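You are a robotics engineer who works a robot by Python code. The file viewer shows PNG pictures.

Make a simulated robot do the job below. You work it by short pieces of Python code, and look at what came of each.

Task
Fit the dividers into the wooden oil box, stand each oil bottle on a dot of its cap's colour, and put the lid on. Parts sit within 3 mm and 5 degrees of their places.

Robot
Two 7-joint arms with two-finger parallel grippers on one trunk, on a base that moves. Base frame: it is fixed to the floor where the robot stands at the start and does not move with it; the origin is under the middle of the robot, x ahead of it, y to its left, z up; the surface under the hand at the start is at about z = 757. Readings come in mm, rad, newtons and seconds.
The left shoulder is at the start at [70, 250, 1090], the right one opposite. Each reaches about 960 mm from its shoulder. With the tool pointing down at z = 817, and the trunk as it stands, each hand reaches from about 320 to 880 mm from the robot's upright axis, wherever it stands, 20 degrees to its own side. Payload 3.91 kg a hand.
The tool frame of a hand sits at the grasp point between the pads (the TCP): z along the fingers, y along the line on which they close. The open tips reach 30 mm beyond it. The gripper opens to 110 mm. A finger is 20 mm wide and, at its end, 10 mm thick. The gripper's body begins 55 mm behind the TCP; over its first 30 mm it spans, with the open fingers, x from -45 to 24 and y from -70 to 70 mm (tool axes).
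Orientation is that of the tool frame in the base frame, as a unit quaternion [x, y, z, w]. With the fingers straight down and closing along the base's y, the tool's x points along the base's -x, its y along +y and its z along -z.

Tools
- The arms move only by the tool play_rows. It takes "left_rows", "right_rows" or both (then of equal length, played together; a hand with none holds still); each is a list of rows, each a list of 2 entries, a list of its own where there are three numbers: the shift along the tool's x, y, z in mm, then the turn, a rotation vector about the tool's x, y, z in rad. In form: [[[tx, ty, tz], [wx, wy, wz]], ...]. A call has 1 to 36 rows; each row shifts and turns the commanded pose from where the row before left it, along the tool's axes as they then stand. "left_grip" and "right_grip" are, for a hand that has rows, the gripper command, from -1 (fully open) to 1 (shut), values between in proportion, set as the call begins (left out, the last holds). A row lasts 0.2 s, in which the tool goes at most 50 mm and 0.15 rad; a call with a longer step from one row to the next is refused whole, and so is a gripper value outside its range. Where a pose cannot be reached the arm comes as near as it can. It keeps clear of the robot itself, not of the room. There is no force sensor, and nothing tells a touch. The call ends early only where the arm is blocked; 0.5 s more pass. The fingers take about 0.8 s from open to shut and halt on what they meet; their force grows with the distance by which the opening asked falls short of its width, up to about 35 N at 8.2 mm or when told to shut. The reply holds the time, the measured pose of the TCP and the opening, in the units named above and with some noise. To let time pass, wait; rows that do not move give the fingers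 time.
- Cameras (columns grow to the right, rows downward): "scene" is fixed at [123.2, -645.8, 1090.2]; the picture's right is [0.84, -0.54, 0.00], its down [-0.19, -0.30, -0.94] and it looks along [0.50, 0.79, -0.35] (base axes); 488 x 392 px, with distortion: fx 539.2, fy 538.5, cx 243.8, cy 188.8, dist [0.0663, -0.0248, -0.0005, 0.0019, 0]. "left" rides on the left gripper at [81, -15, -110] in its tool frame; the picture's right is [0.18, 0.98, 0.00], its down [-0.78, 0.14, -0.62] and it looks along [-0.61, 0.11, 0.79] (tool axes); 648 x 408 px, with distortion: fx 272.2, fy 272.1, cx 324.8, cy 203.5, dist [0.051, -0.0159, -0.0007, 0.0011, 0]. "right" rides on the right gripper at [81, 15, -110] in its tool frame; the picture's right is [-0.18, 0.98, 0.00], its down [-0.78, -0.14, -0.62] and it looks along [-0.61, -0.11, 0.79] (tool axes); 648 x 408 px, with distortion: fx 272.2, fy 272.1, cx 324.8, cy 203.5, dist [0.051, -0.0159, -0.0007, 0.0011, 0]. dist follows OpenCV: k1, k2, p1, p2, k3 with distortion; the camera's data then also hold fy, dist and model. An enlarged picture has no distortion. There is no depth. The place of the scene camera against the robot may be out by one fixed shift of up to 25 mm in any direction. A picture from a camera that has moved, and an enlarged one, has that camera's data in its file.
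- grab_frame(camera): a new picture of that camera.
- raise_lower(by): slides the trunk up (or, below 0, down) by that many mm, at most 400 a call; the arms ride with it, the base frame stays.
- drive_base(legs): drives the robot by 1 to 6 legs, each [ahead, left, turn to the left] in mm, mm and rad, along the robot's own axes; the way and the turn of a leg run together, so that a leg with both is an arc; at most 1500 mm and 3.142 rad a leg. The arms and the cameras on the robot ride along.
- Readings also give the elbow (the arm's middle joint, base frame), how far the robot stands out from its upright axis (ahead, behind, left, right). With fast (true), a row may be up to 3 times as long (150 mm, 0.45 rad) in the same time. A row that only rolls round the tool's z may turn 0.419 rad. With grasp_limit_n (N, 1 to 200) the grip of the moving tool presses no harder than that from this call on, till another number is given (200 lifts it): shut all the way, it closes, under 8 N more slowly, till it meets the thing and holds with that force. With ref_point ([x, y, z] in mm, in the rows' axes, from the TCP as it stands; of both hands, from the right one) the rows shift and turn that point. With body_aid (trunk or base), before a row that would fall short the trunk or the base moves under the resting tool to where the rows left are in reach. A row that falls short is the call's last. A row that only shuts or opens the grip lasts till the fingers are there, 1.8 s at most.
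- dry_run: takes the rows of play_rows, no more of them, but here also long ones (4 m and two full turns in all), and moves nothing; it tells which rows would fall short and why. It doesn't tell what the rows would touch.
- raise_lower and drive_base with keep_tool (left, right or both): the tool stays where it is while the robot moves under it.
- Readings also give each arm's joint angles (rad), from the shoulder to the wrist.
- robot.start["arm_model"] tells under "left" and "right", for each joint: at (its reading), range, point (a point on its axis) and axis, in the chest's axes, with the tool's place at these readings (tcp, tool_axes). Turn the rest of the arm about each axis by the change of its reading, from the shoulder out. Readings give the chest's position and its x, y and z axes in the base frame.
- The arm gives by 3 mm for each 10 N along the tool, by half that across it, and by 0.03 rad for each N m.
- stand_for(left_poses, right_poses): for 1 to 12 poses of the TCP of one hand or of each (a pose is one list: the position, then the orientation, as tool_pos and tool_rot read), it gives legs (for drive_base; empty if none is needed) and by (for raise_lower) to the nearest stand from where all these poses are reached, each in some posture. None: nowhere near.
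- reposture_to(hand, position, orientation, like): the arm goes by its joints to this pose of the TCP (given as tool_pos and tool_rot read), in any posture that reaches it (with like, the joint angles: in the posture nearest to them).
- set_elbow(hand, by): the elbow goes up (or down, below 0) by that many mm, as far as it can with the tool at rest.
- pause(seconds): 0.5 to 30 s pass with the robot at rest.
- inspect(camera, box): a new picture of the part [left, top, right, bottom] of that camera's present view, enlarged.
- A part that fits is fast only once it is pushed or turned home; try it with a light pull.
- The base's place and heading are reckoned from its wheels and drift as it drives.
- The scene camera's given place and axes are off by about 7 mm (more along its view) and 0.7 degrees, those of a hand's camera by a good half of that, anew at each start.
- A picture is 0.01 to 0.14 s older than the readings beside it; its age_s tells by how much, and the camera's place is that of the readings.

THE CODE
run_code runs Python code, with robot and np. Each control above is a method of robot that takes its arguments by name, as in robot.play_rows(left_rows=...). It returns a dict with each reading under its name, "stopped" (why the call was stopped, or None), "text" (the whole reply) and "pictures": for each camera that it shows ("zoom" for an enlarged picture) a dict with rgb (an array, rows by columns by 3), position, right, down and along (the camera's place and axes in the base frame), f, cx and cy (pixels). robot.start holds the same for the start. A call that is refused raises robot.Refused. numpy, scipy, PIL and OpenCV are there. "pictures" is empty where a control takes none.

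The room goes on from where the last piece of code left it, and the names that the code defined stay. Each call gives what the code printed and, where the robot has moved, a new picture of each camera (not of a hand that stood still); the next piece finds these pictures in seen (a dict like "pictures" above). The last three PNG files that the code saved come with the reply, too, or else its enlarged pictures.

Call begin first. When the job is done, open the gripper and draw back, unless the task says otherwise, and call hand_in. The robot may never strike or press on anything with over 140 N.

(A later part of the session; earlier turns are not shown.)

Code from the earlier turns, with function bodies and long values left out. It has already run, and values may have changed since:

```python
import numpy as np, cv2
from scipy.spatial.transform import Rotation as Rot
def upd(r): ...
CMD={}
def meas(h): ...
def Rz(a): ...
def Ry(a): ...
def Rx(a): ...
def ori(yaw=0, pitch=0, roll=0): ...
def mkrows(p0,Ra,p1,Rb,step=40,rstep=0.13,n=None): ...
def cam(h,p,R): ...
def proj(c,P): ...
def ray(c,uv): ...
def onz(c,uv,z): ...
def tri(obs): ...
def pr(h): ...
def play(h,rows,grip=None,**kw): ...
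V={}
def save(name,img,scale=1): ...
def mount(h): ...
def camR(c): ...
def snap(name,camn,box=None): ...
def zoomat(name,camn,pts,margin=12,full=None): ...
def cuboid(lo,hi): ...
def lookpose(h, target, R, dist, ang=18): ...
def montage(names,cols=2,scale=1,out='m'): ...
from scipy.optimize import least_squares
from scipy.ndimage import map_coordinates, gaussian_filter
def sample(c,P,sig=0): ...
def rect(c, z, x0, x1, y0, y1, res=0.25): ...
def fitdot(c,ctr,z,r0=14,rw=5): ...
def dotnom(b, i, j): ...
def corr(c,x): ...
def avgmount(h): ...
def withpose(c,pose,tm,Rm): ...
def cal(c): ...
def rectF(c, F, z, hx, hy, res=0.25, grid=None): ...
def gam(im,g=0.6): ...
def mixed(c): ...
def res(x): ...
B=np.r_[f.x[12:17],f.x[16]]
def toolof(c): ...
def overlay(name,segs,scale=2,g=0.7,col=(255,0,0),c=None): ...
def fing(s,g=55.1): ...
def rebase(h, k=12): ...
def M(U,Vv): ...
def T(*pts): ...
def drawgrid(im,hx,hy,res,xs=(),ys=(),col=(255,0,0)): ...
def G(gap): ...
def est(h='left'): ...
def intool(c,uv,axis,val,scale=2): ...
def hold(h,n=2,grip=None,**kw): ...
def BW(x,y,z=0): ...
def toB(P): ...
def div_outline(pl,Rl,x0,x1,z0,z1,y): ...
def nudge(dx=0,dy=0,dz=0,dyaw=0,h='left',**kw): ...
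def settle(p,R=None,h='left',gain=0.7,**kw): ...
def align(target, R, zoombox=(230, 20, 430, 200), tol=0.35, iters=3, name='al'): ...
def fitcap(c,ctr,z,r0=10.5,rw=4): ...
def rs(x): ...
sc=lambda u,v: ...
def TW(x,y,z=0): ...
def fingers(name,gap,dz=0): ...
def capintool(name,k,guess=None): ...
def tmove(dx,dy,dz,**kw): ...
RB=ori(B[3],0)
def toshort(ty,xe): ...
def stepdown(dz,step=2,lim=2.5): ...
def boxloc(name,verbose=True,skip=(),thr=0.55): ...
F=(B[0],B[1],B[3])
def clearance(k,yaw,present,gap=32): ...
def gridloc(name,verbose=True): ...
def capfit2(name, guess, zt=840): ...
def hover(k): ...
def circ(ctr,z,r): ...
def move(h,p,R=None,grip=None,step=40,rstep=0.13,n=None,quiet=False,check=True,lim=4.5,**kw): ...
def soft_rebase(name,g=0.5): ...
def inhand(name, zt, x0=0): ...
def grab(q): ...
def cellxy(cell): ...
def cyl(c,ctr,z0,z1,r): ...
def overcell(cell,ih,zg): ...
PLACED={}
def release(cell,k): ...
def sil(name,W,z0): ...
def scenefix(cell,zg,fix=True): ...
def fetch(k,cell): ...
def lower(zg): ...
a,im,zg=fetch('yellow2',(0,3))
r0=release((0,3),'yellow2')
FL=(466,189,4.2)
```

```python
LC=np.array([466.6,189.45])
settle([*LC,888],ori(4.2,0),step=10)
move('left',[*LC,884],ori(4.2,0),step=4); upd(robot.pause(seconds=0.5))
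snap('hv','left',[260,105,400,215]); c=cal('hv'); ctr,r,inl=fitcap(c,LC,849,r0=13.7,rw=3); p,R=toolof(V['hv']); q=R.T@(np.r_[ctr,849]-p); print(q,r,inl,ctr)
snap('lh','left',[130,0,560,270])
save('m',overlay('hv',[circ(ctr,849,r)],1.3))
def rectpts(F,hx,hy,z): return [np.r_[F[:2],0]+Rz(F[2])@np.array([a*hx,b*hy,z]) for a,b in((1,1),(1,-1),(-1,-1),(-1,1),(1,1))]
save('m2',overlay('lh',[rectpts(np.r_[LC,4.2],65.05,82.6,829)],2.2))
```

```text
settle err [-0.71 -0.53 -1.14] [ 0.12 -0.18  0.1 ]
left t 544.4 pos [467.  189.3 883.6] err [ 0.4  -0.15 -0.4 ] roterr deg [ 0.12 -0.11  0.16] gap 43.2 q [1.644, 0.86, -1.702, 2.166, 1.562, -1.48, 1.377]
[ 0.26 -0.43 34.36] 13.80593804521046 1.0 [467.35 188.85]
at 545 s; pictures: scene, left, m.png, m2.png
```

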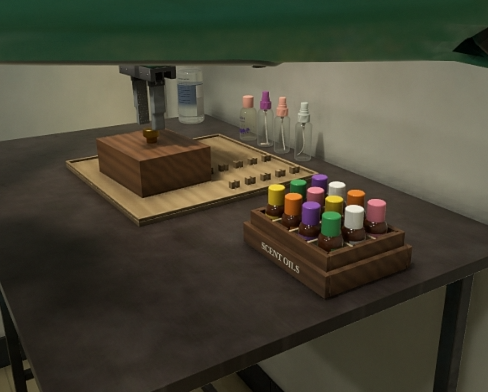

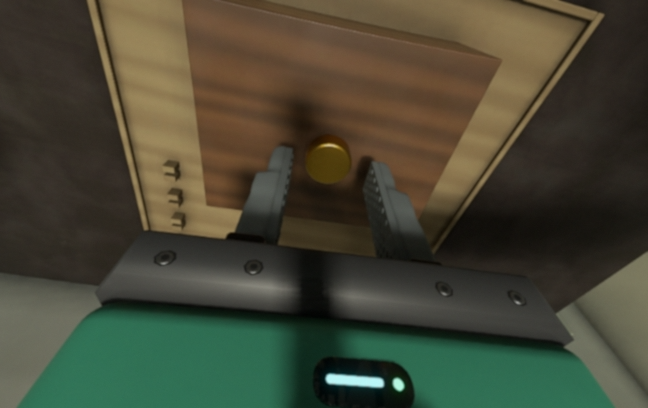

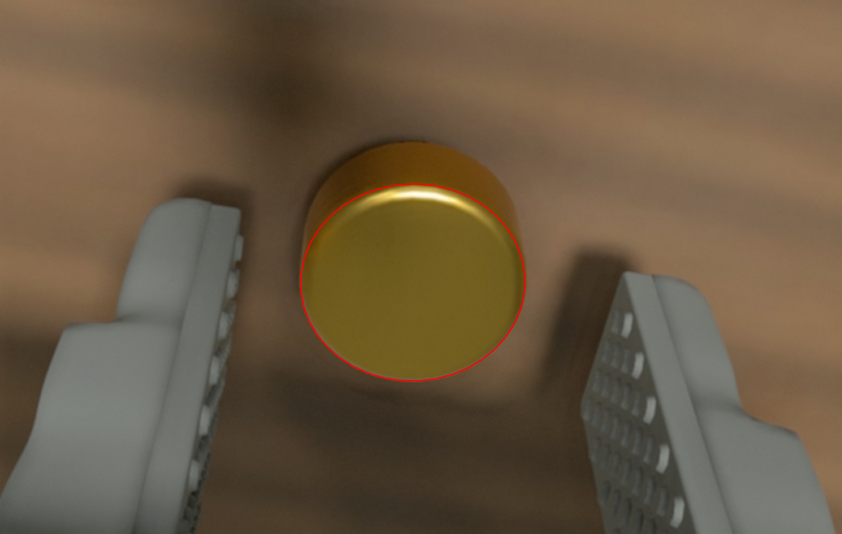

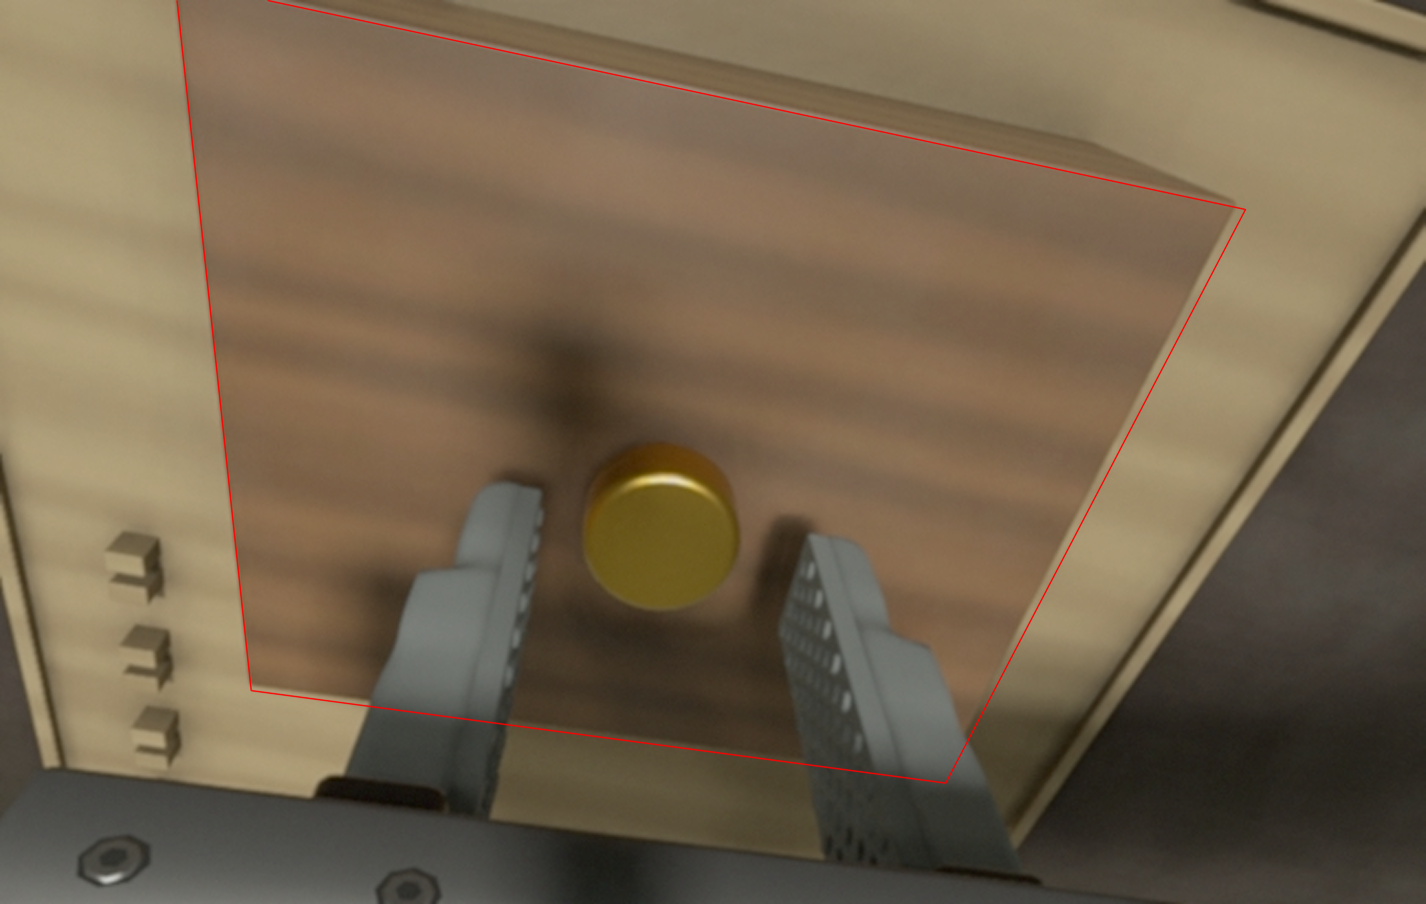

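```python
tmove(0.3,-0.8,20.5,step=5)
hold('left',1,1.0,grasp_limit_n=200); hold('left',3); pr('left'); pgl=est()[0]; print(pgl)
snap('lg0','left',[130,0,560,270])
tmove(0,0,-15,step=3)
upd(robot.pause(seconds=0.5))
snap('lg1','left',[130,0,560,270])
snap('s','scene',[85,100,225,212]); save('m2',gam(V['s']['rgb']),2.2)
save('m',gam(np.hstack([V['lg0']['rgb'],V['lg1']['rgb']])),1.4)
```

```text
left t 546.3 pos [466.4 189.7 862.7] err [ 0.04  1.07 -0.8 ] roterr deg [ 0.12 -0.22  0.16] gap 43.2 q [1.607, 0.857, -1.721, 2.161, 1.517, -1.456, 1.381]
left t 547.8 pos [466.5 188.4 863.6] err [ 0.14 -0.23  0.1 ] roterr deg [-0.24  0.22  0.04] gap 27.1 q [1.606, 0.857, -1.717, 2.159, 1.524, -1.452, 1.375]
[466.55 188.87 863.84]
left t 549.9 pos [465.4 188.6 878.4] err [-0.96 -0.03 -0.1 ] roterr deg [-0.12  0.11 -0.07] gap 27.1 q [1.627, 0.859, -1.698, 2.162, 1.553, -1.477, 1.377]
at 550 s; pictures: scene, left, m2.png, m.png
```

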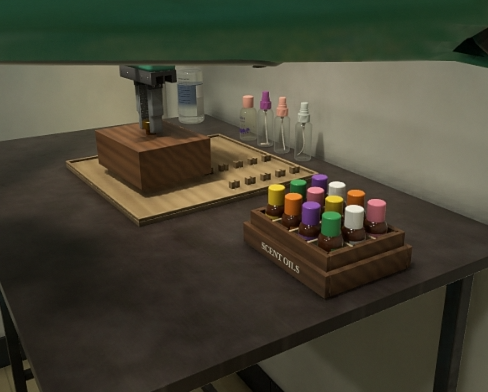

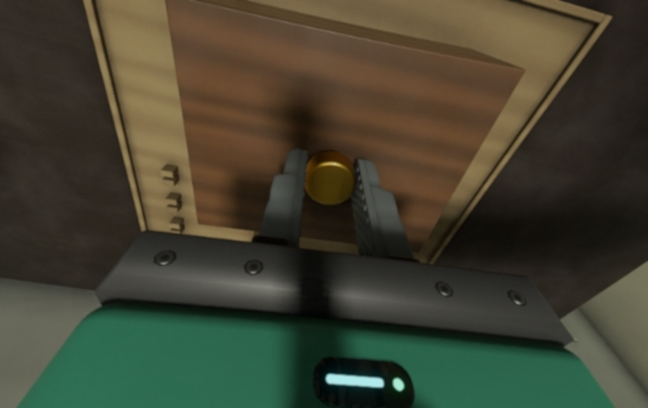

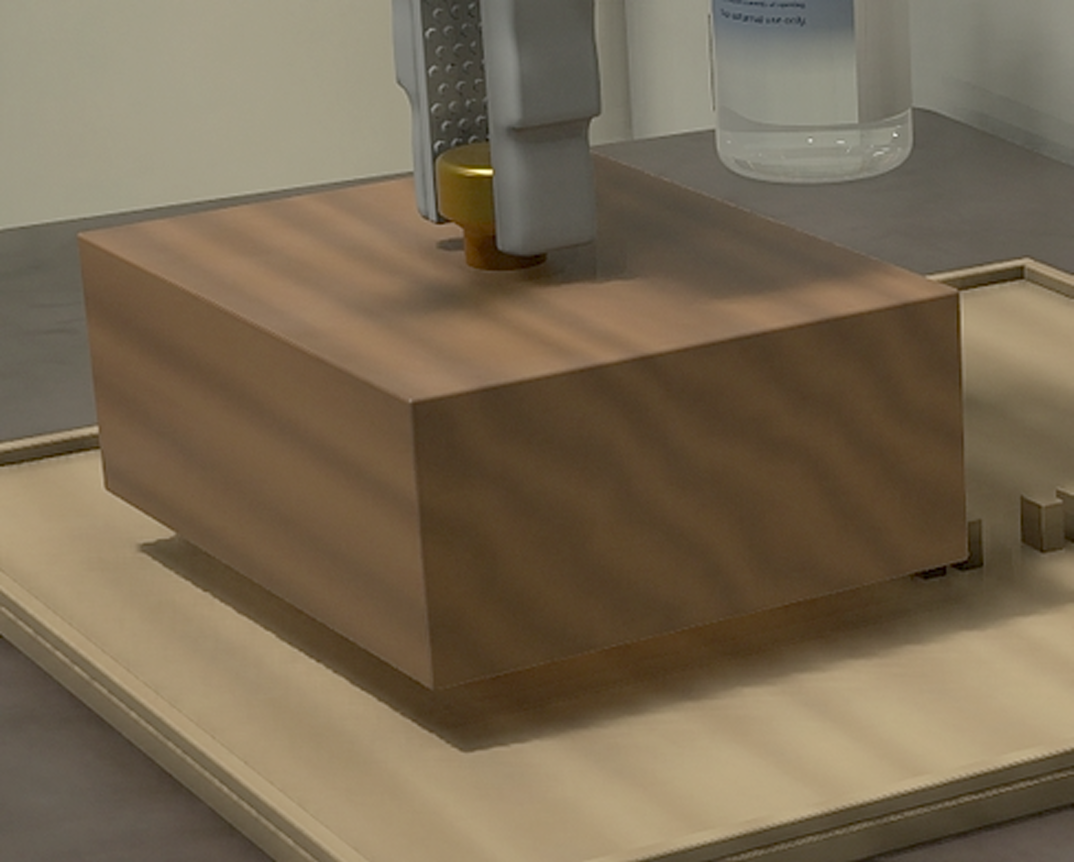

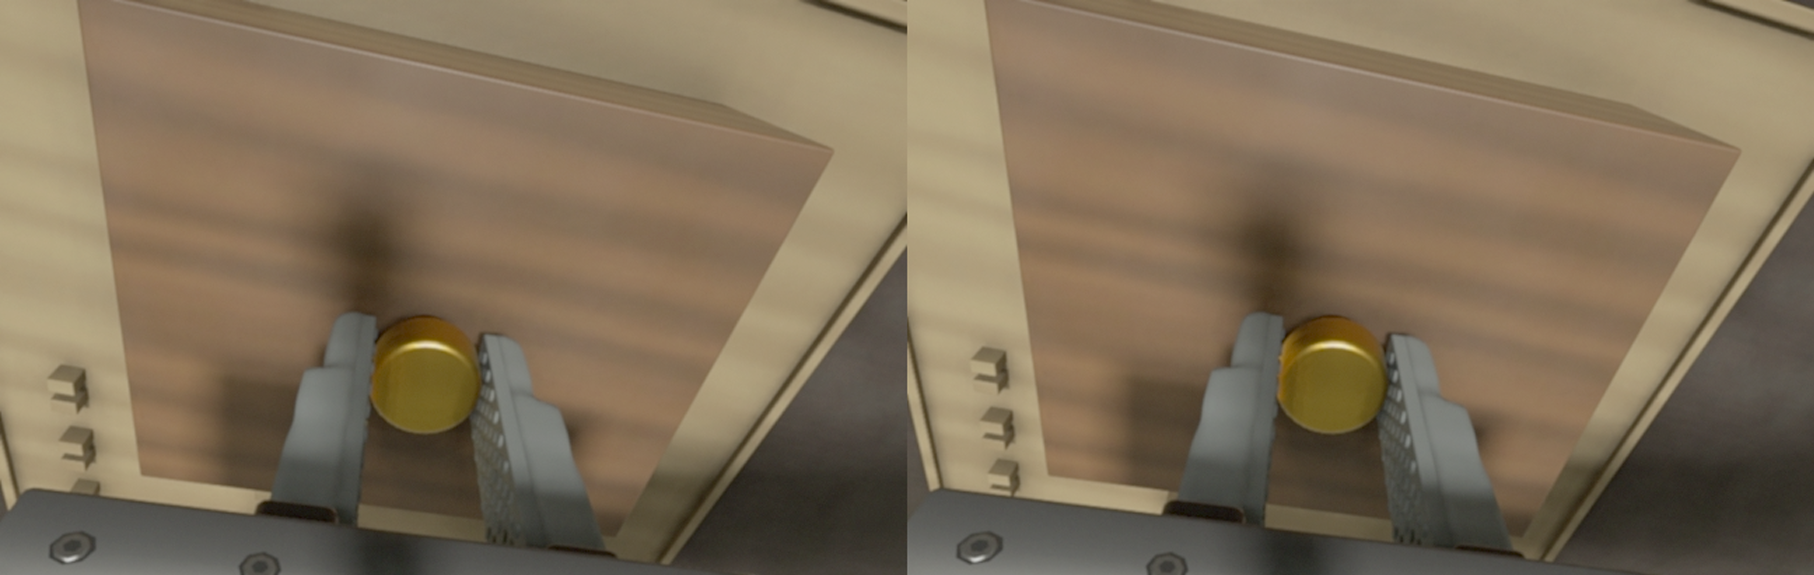

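```python
snap('box0','scene',[235,130,420,310])
p=CMD['left'][0]; move('left',[p[0],p[1],968],step=18,quiet=True)
move('left',BW(0,0,968),RB,step=22,quiet=True)
settle(BW(0,0,950),RB,step=9)
move('left',BW(0,0,909),RB,step=8); upd(robot.pause(seconds=0.5))
snap('lg2','left',[130,0,560,270]); snap('lf','left',[330,10,540,140])
snap('s','scene',[235,150,420,310]); save('m2',gam(V['s']['rgb']),2.6)
save('m',gam(V['lg2']['rgb']),2.2); save('m3',gam(V['lf']['rgb']),2.2)
```

```text
settle err [ 0.08 -0.6   0.18] [ 0.02 -0.15 -0.19]
left t 559.5 pos [ 527.  -186.9  909.9] err [-0.86  1.87  0.9 ] roterr deg [-0.34  0.12 -0.09] gap 27.1 q [1.66, -0.124, -1.649, 1.342, 1.677, -1.496, 1.438]
at 560 s; pictures: scene, left, m2.png, m.png, m3.png
```

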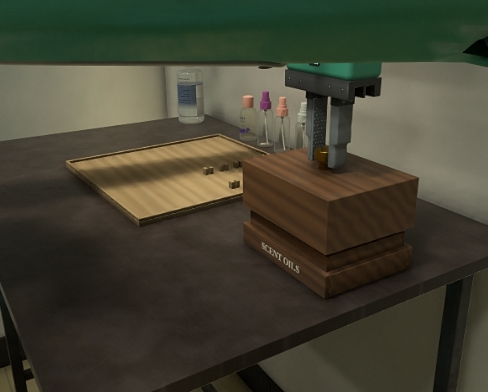

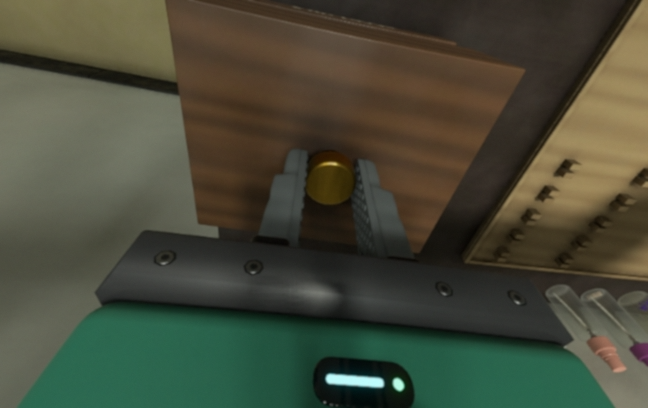

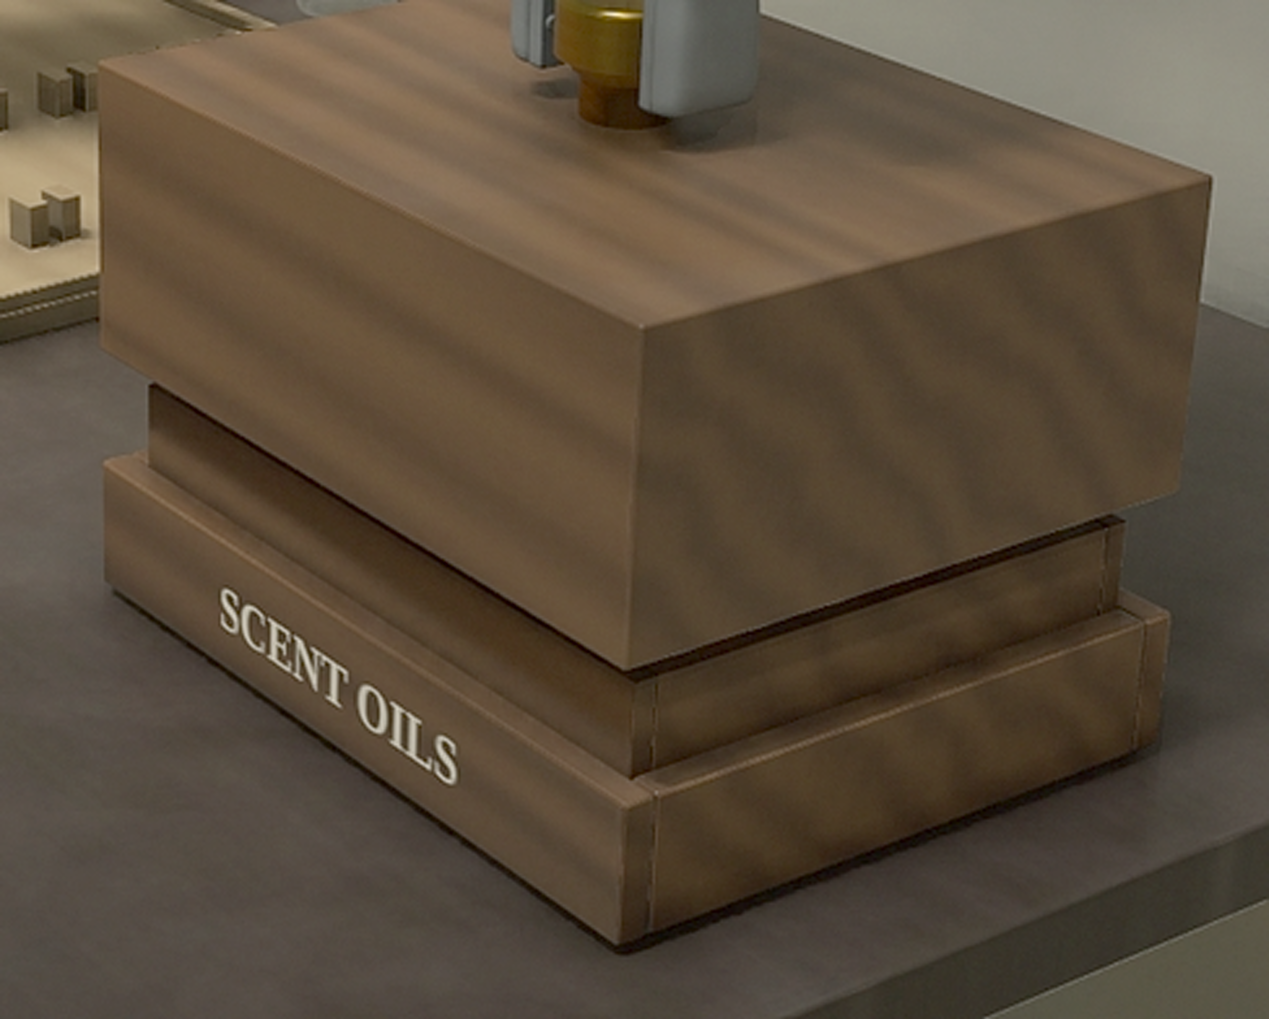

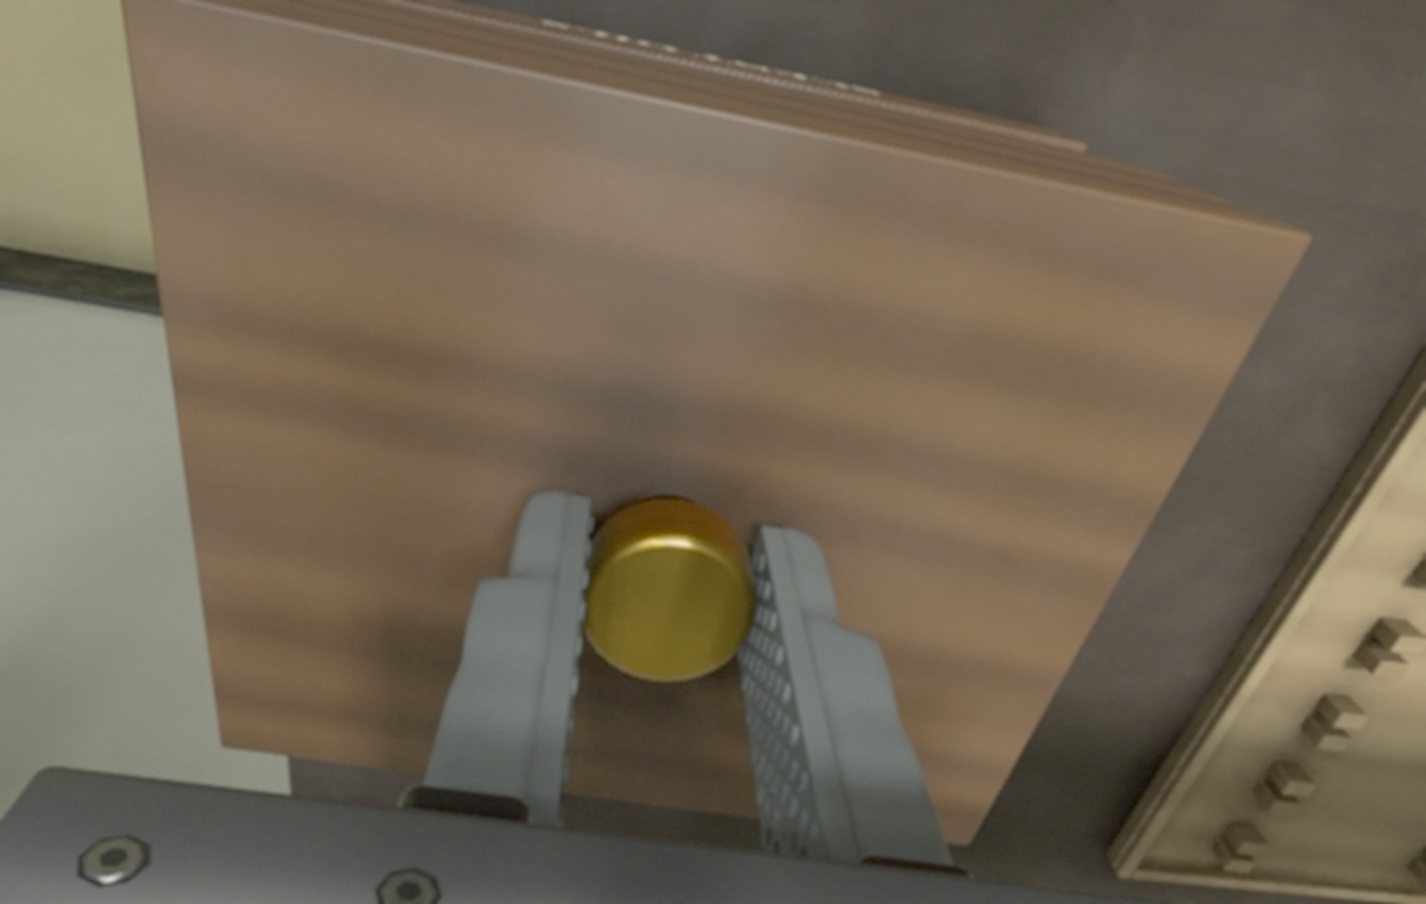

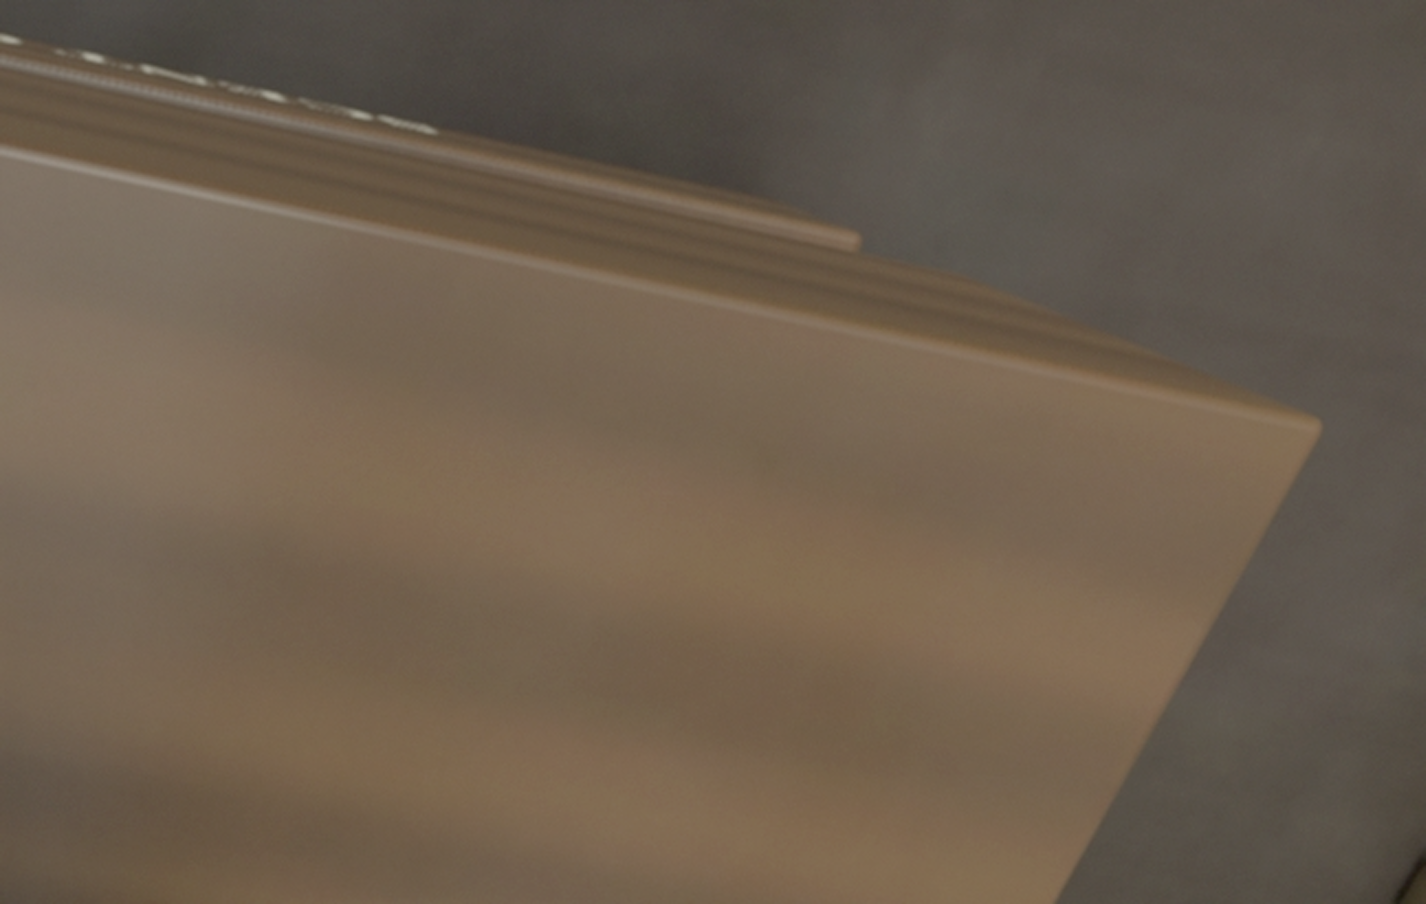

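```python
def px(u,v,s): return np.array([(u+.5)/s-.5,(v+.5)/s-.5])
FLc,FRc,BRc,BLc=(-1,1),(-1,-1),(1,-1),(1,1)
SP=[('lt',FLc,99,63),('lt',FRc,643,327),('lt',BRc,1212,177),('lb',FLc,100,347),('lb',FRc,627,671),('lb',BRc,1179,495),
    ('sh',FLc,104,462),('sh',FRc,624,806),('sh',BRc,1170,614),('bb',FLc,105,582),('bb',FRc,620,944),('bb',BRc,1161,740),('nk',FLc,148,385),('nk',FRc,634,683),('nk',BRc,1125,520)]
HP=[('lf','sh',FLc,862,236),('lf','lt',FLc,1323,424),('lg2','lt',FLc,1310,238),('lg2','lt',BRc,222,747),('lg2','lt',BLc,970,843)]
HL=[('lf','sh',0,54),('lf','lb',0,73),('lf','lb',850,252),('lf','lt',0,146),('lg2','lt',180,0)]
def model(x,kind,cn):
    hx,hy,H,zs,zb,zn=x[15:21]
    if kind in('lt','lb'):
        Rl=Rot.from_rotvec(np.radians(x[12:15])).as_matrix()
        return BW(*(x[9:12]+Rl@np.array([cn[0]*hx,cn[1]*hy,H if kind=='lt' else 0])))
    if kind=='nk': return BW(cn[0]*(hx-x[21]),cn[1]*(hy-x[21]),zn)
    return BW(cn[0]*hx,cn[1]*hy,zs if kind=='sh' else zb)
def rs(x):
    cs=corr(cal('s'),x[:6]); o=[]
    for k,cn,u,v in SP: o.extend((proj(cs,model(x,k,cn))[0]-px(u,v,2.6))/0.6)
    def hc(n): c=dict(cal(n)); c['position']=c['position']+x[6:9]; return c
    for n,k,cn,u,v in HP: o.extend((proj(hc(n),model(x,k,cn))[0]-px(u,v,2.2))/0.9)
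    for n,k,u,v in HL:
        a,b=proj(hc(n),[model(x,k,FLc),model(x,k,FRc)]); d=(b-a)/np.linalg.norm(b-a); w=px(u,v,2.2)-a; o.append((d[0]*w[1]-d[1]*w[0])/1.0)
    return np.r_[o,x[:3]/3,x[3:6]/0.25,x[6:9]/0.7,(x[15]-65)/0.3,(x[16]-82.5)/0.3,(x[20]-802.8)/0.7]
x0=np.r_[np.zeros(9),0,0,810,0,0,0,65,82.5,64,784,760,802.8,5.4]
f=least_squares(rs,x0); x=f.x; sd=np.sqrt(np.diag(np.linalg.inv(f.jac.T@f.jac)))
print('cam',x[:9]); print('lid',x[9:15],sd[9:15]); print('sizes',x[15:]); print(f.fun.round(1))
```

```text
cam [ 4.78  1.2   7.02  0.19 -0.32 -0.02  0.12 -1.13 -0.9 ]
lid [ -0.23   0.89 810.65   0.09   0.04  -0.11] [0.16 0.24 0.6  0.12 0.1  0.06]
sizes [ 65.47  83.17  61.43 785.79 758.85 803.9    6.77]
[-1.  -0.6  0.4  0.5  1.4  0.3  0.1  1.4 -0.5  0.5 -0.1 -2.   0.2  0.5  1.  -0.5  0.1 -0.4  0.4 -1.  -0.9 -0.1 -3.2  0.7  0.7  0.5  0.9 -0.1  0.7
  0.4 -1.  -0.  -0.1  0.5  1.  -0.4  0.5 -0.7 -0.8  0.  -0.3 -1.2  0.1  0.7 -0.1  1.6  0.4  2.3  0.7 -1.3 -0.1  0.2 -1.6 -1.3  1.6  2.2  1.6]
at 560 s; pictures: none, as the robot has not moved
```

```python
XL=x.copy()
def edgefit(name,x):
    c=corr(cal(name),XL[:6]); x=x.copy()
    E=[(('lt',FLc),('lb',FLc)),(('lt',BRc),('lb',BRc)),(('lt',FRc),('lb',FRc)),(('lb',FLc),('lb',FRc)),(('lb',FRc),('lb',BRc)),(('lt',BRc),('lt',BLc)),(('lt',FLc),('lt',BLc))]
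    im=gaussian_filter(c['rgb'].astype(float),(0.7,0.7,0)); out=[]
    for a,b in E[:2]+[(('sh',FLc),('bb',FLc)),(('sh',BRc),('bb',BRc))]:
        A,Bq=proj(c,[model(x,*a),model(x,*b)]); d=(Bq-A)/np.linalg.norm(Bq-A); n=np.array([d[1],-d[0]])
        t=np.arange(-6,6.01,0.1); s=np.linspace(0.6,0.92,30) if a[0]=='lt' else np.linspace(0.15,0.8,30)
        Q=A+(Bq-A)*s[:,None,None]+n*t[None,:,None]
        v=np.stack([map_coordinates(im[...,k],[Q[...,1],Q[...,0]],order=1) for k in range(3)],-1).mean(0)
        g=np.abs(np.gradient(gaussian_filter(v[:,0]-v[:,2],3))); dist=np.linalg.norm(model(x,*a)-c['position'])
        out.append(t[g.argmax()]*dist/c['f'])
    return np.array(out)
x0_=XL.copy(); x0_[9:11]=0; x0_[12:15]=0
o=edgefit('s',x0_); print('before',o,'lid-base',o[:2]-o[2:])
nudge(0.2,-0.9,-4.5,0.1,step=2.5); upd(robot.pause(seconds=0.5))
snap('s','scene',[235,150,420,310]); x0_[11]=806; o=edgefit('s',x0_); print('after',o,'lid-base',o[:2]-o[2:])
snap('lf','left',[330,10,540,140])
save('m2',gam(V['s']['rgb']),2.6); save('m3',gam(V['lf']['rgb']),2.2)
```

```text
before [-1.03 -1.12 -0.32 -0.  ] lid-base [-0.71 -1.12]
left t 560.8 pos [ 527.6 -188.1  905.7] err [-0.45  1.58  1.2 ] roterr deg [-0.34  0.12 -0.19] gap 27.1 q [1.653, -0.127, -1.653, 1.34, 1.67, -1.491, 1.438]
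after [-0.36 -0.49 -0.32 -0.05] lid-base [-0.04 -0.44]
at 561 s; pictures: scene, left, m2.png, m3.png
```

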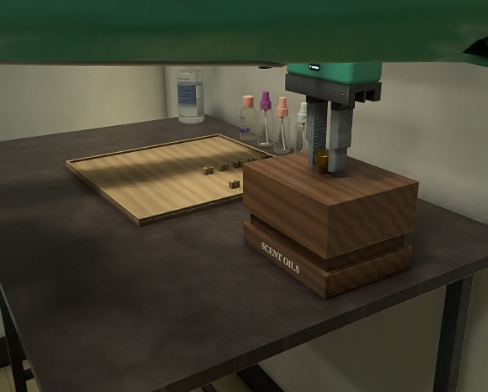

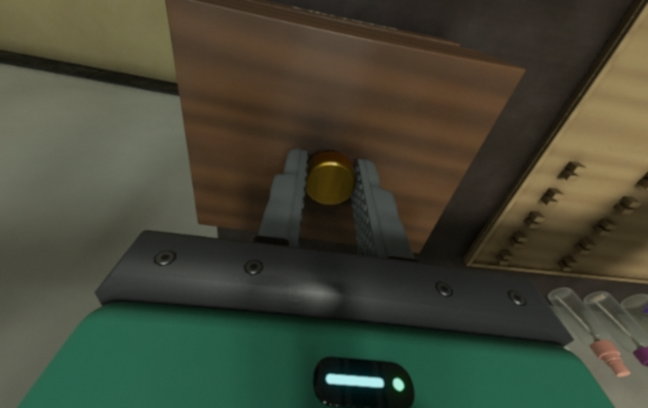

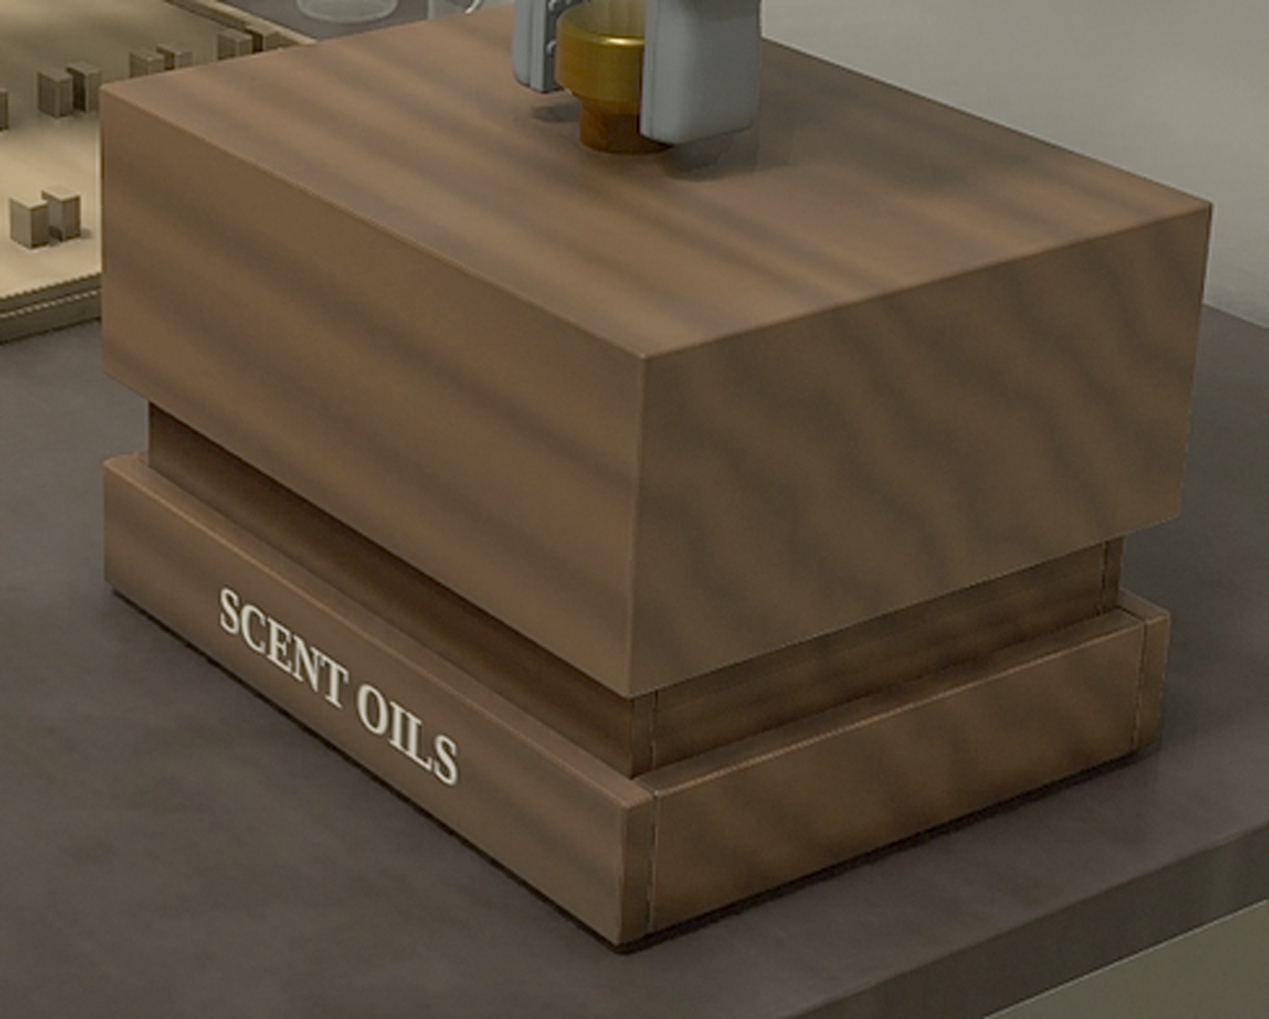

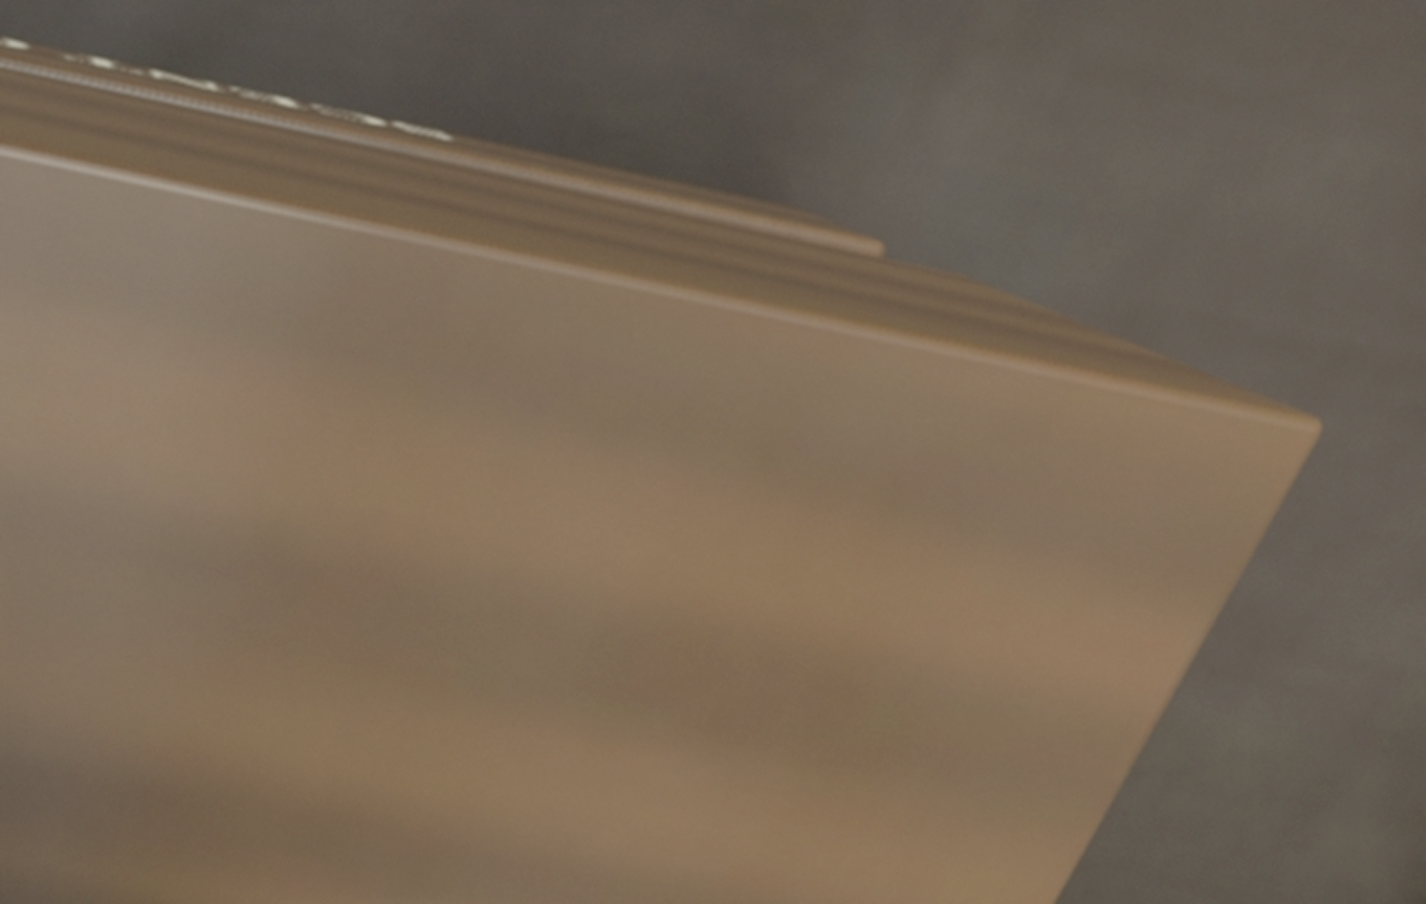

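```python
nudge(0.1,-0.15,-2,quiet=True)
for d in (2,2,2):
    e=stepdown(d,step=1)
    if e[2]>3: print('lag'); break
snap('s','scene',[235,150,420,310]); snap('lg3','left',[130,0,560,270])
print(np.abs(V['lg3']['rgb'].astype(float)-V['lg2']['rgb'])[100:330,120:420].mean())
save('m2',gam(V['s']['rgb']),2.6); save('m',gam(V['lg3']['rgb']),2.2)
```

```text
z 900.9 err [-0.1  -0.13  0.4 ] tilt [-0.34  0.17 -0.24]
z 899.8 err [0.15 0.04 1.32] tilt [-0.22  0.17 -0.21]
z 897.3 err [0.33 1.04 0.84] tilt [-0.24  0.16 -0.25]
1.3611497584541064
at 564 s; pictures: scene, left, m2.png, m.png
```

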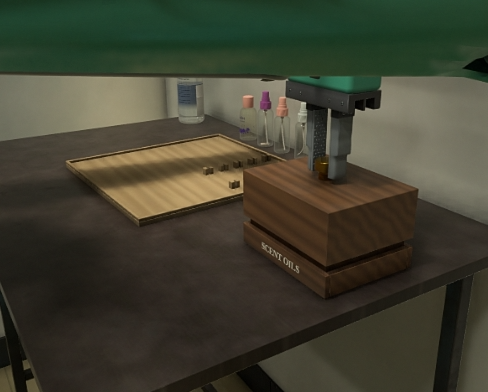

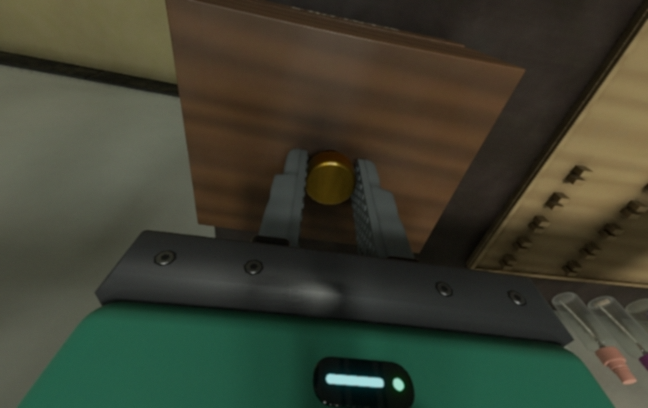

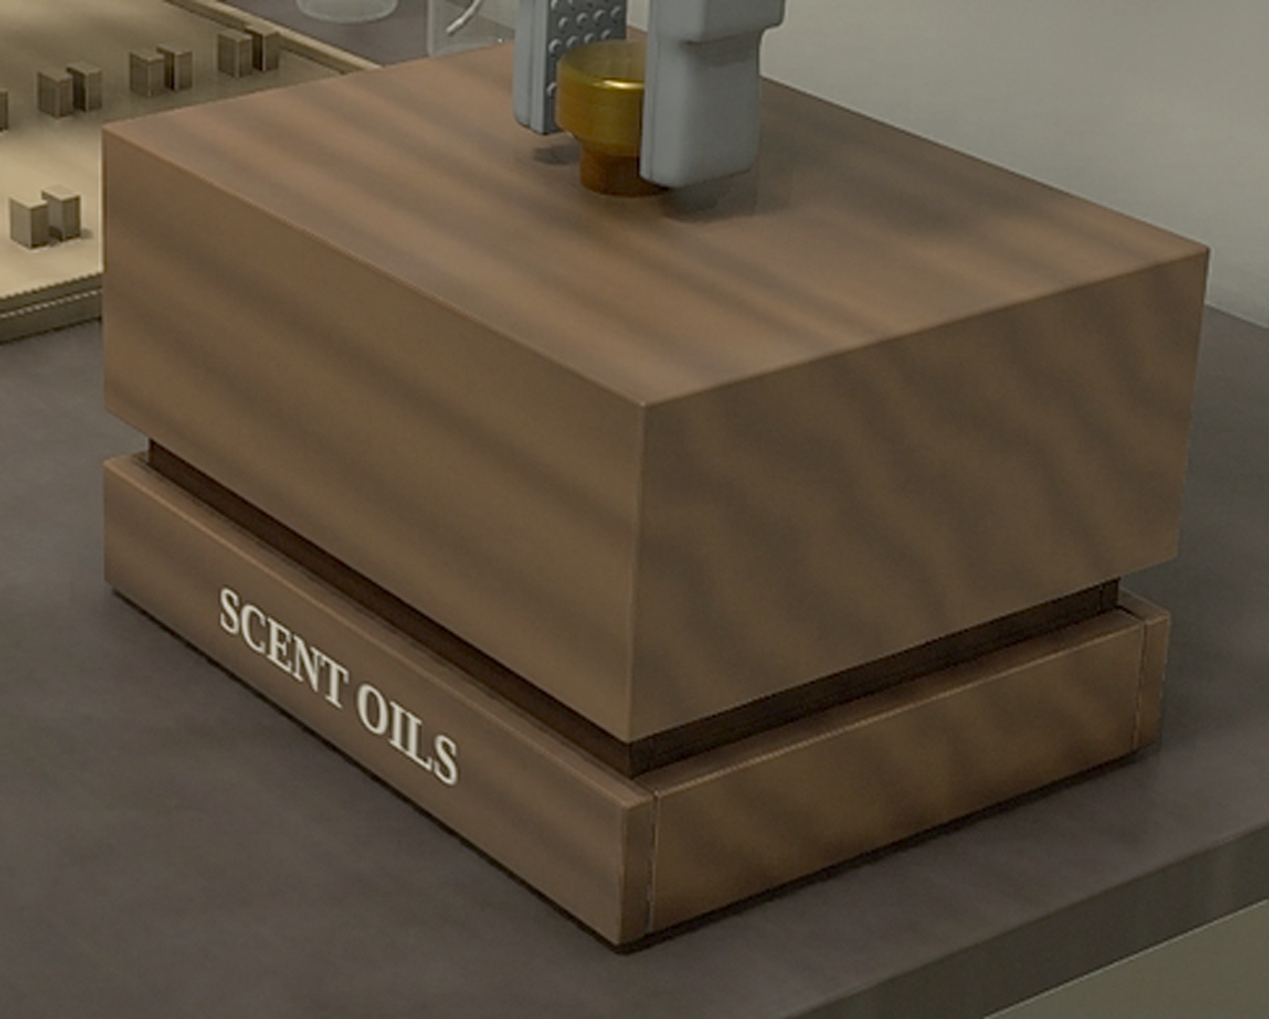

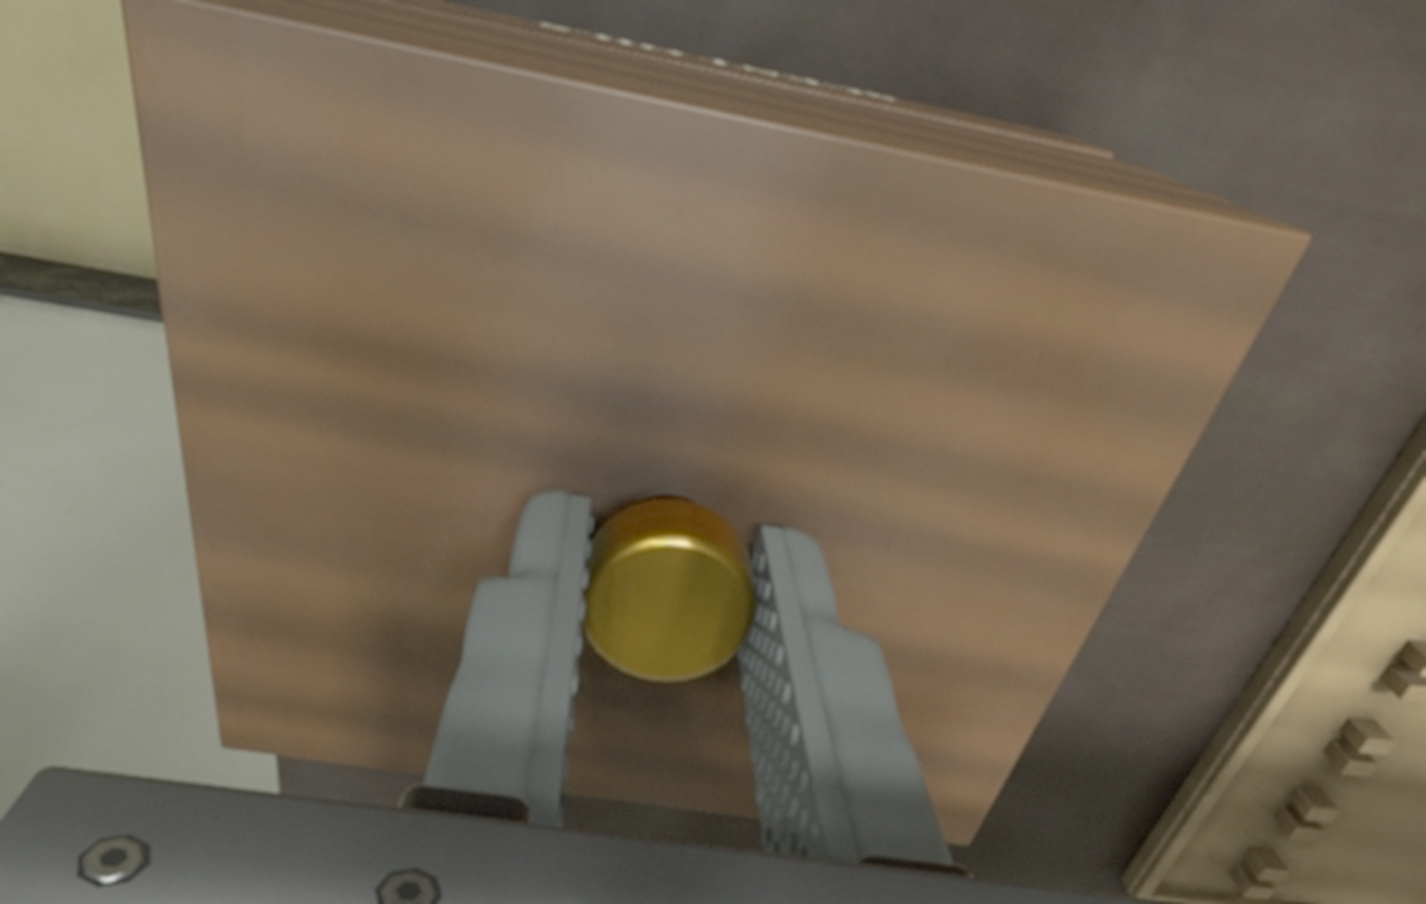

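```python
for d in (5,4,3,2,2):
    e=stepdown(d,step=1.5)
    if e[2]>4: print('seated'); break
hold('left',2); pr('left')
snap('s','scene',[235,150,420,310]); save('m2',gam(V['s']['rgb']),2.6)
```

```text
z 892.4 err [-0.51  0.69  0.95] tilt [-0.33  0.17 -0.2 ]
z 888.7 err [0.47 0.73 1.17] tilt [-0.05  0.18 -0.28]
z 886.0 err [0.43 0.44 1.45] tilt [-0.19  0.18 -0.24]
z 884.8 err [-0.5   1.57  2.26] tilt [-0.14  0.15 -0.28]
left t 567.6 pos [ 527.8 -188.6  884.9] err [-0.34  1.23  4.4 ] roterr deg [-0.23  0.12 -0.3 ] gap 27.1 q [1.641, -0.133, -1.684, 1.333, 1.67, -1.463, 1.436]
time_s: 567.6
left_tool_pos: [527.8, -188.6, 884.9]
left_tool_rot: [0.011, 1.0, -0.002, -0.001]
left_finger_gap: 27.1
left_joint angles: [1.641, -0.133, -1.684, 1.333, 1.67, -1.463, 1.436]
left_elbow: [464.7, 174.5, 1114.1]
right_tool_pos: [538.0, -478.1, 1081.0]
right_tool_rot: [0.172, 0.985, -0.001, 0.002]
right_finger_gap: 110.0
right_joint angles: [1.693, 1.201, -1.237, 1.663, -1.485, 2.011, -2.306]
right_elbow: [232.6, -617.9, 1116.0]
left joints allow a turn about the tool's z of: [4.363, -1.571]
trunk travel left (down, up): [-525.0, 415.0]
robot x, y, heading: [-1.0, -0.3, 0.001]
stands out: [594.0, 290.0, 315.0, 693.0]
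chest position: [3.0, -1.8, 1088.3]
chest axes: [[1.0, 0.0001, -0.0033], [-0.0001, 1.0, 0.002], [0.0033, -0.002, 1.0]]
Traceback (most recent call last):
  File "code81", line 3, in <module>
    e=stepdown(d,step=1.5)
  File "code42", line 4, in stepdown
    nudge(0,0,-dz,step=step,quiet=True); p,R=est(); e=p-CMD['left'][0]
    ~~~~~^^^^^^^^^^^^^^^^^^^^^^^^^^^^^^
  File "code27", line 3, in nudge
    p,R=CMD[h]; return move(h,p+Rz(B[3])@np.array([dx,dy,dz],float),Rz(dyaw)@R,**kw)
                       ~~~~^^^^^^^^^^^^^^^^^^^^^^^^^^^^^^^^^^^^^^^^^^^^^^^^^^^^^^^^^
  File "code57", line 18, in move
    pr(h); print(r['text']); raise RuntimeError('off the tracked pose')
                             ^^^^^^^^^^^^^^^^^^^^^^^^^^^^^^^^^^^^^^^^^^
RuntimeError: off the tracked pose
at 568 s; pictures: scene, left
```

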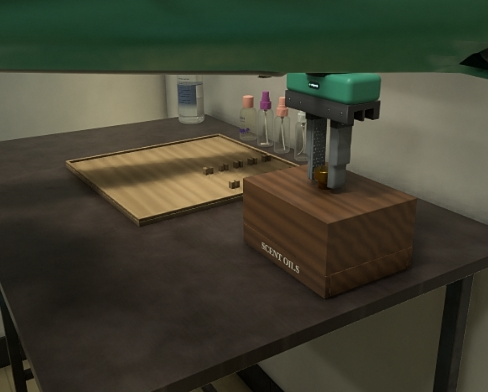

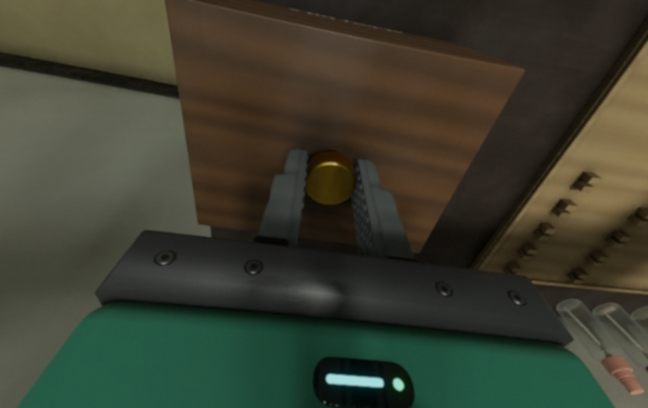

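```python
snap('s','scene',[235,160,420,310]); save('m2',gam(V['s']['rgb']),2.6)
snap('s2','scene',[290,245,370,305]); save('m',gam(V['s2']['rgb']),2)
```

```text
at 568 s; pictures: m2.png, m.png
```

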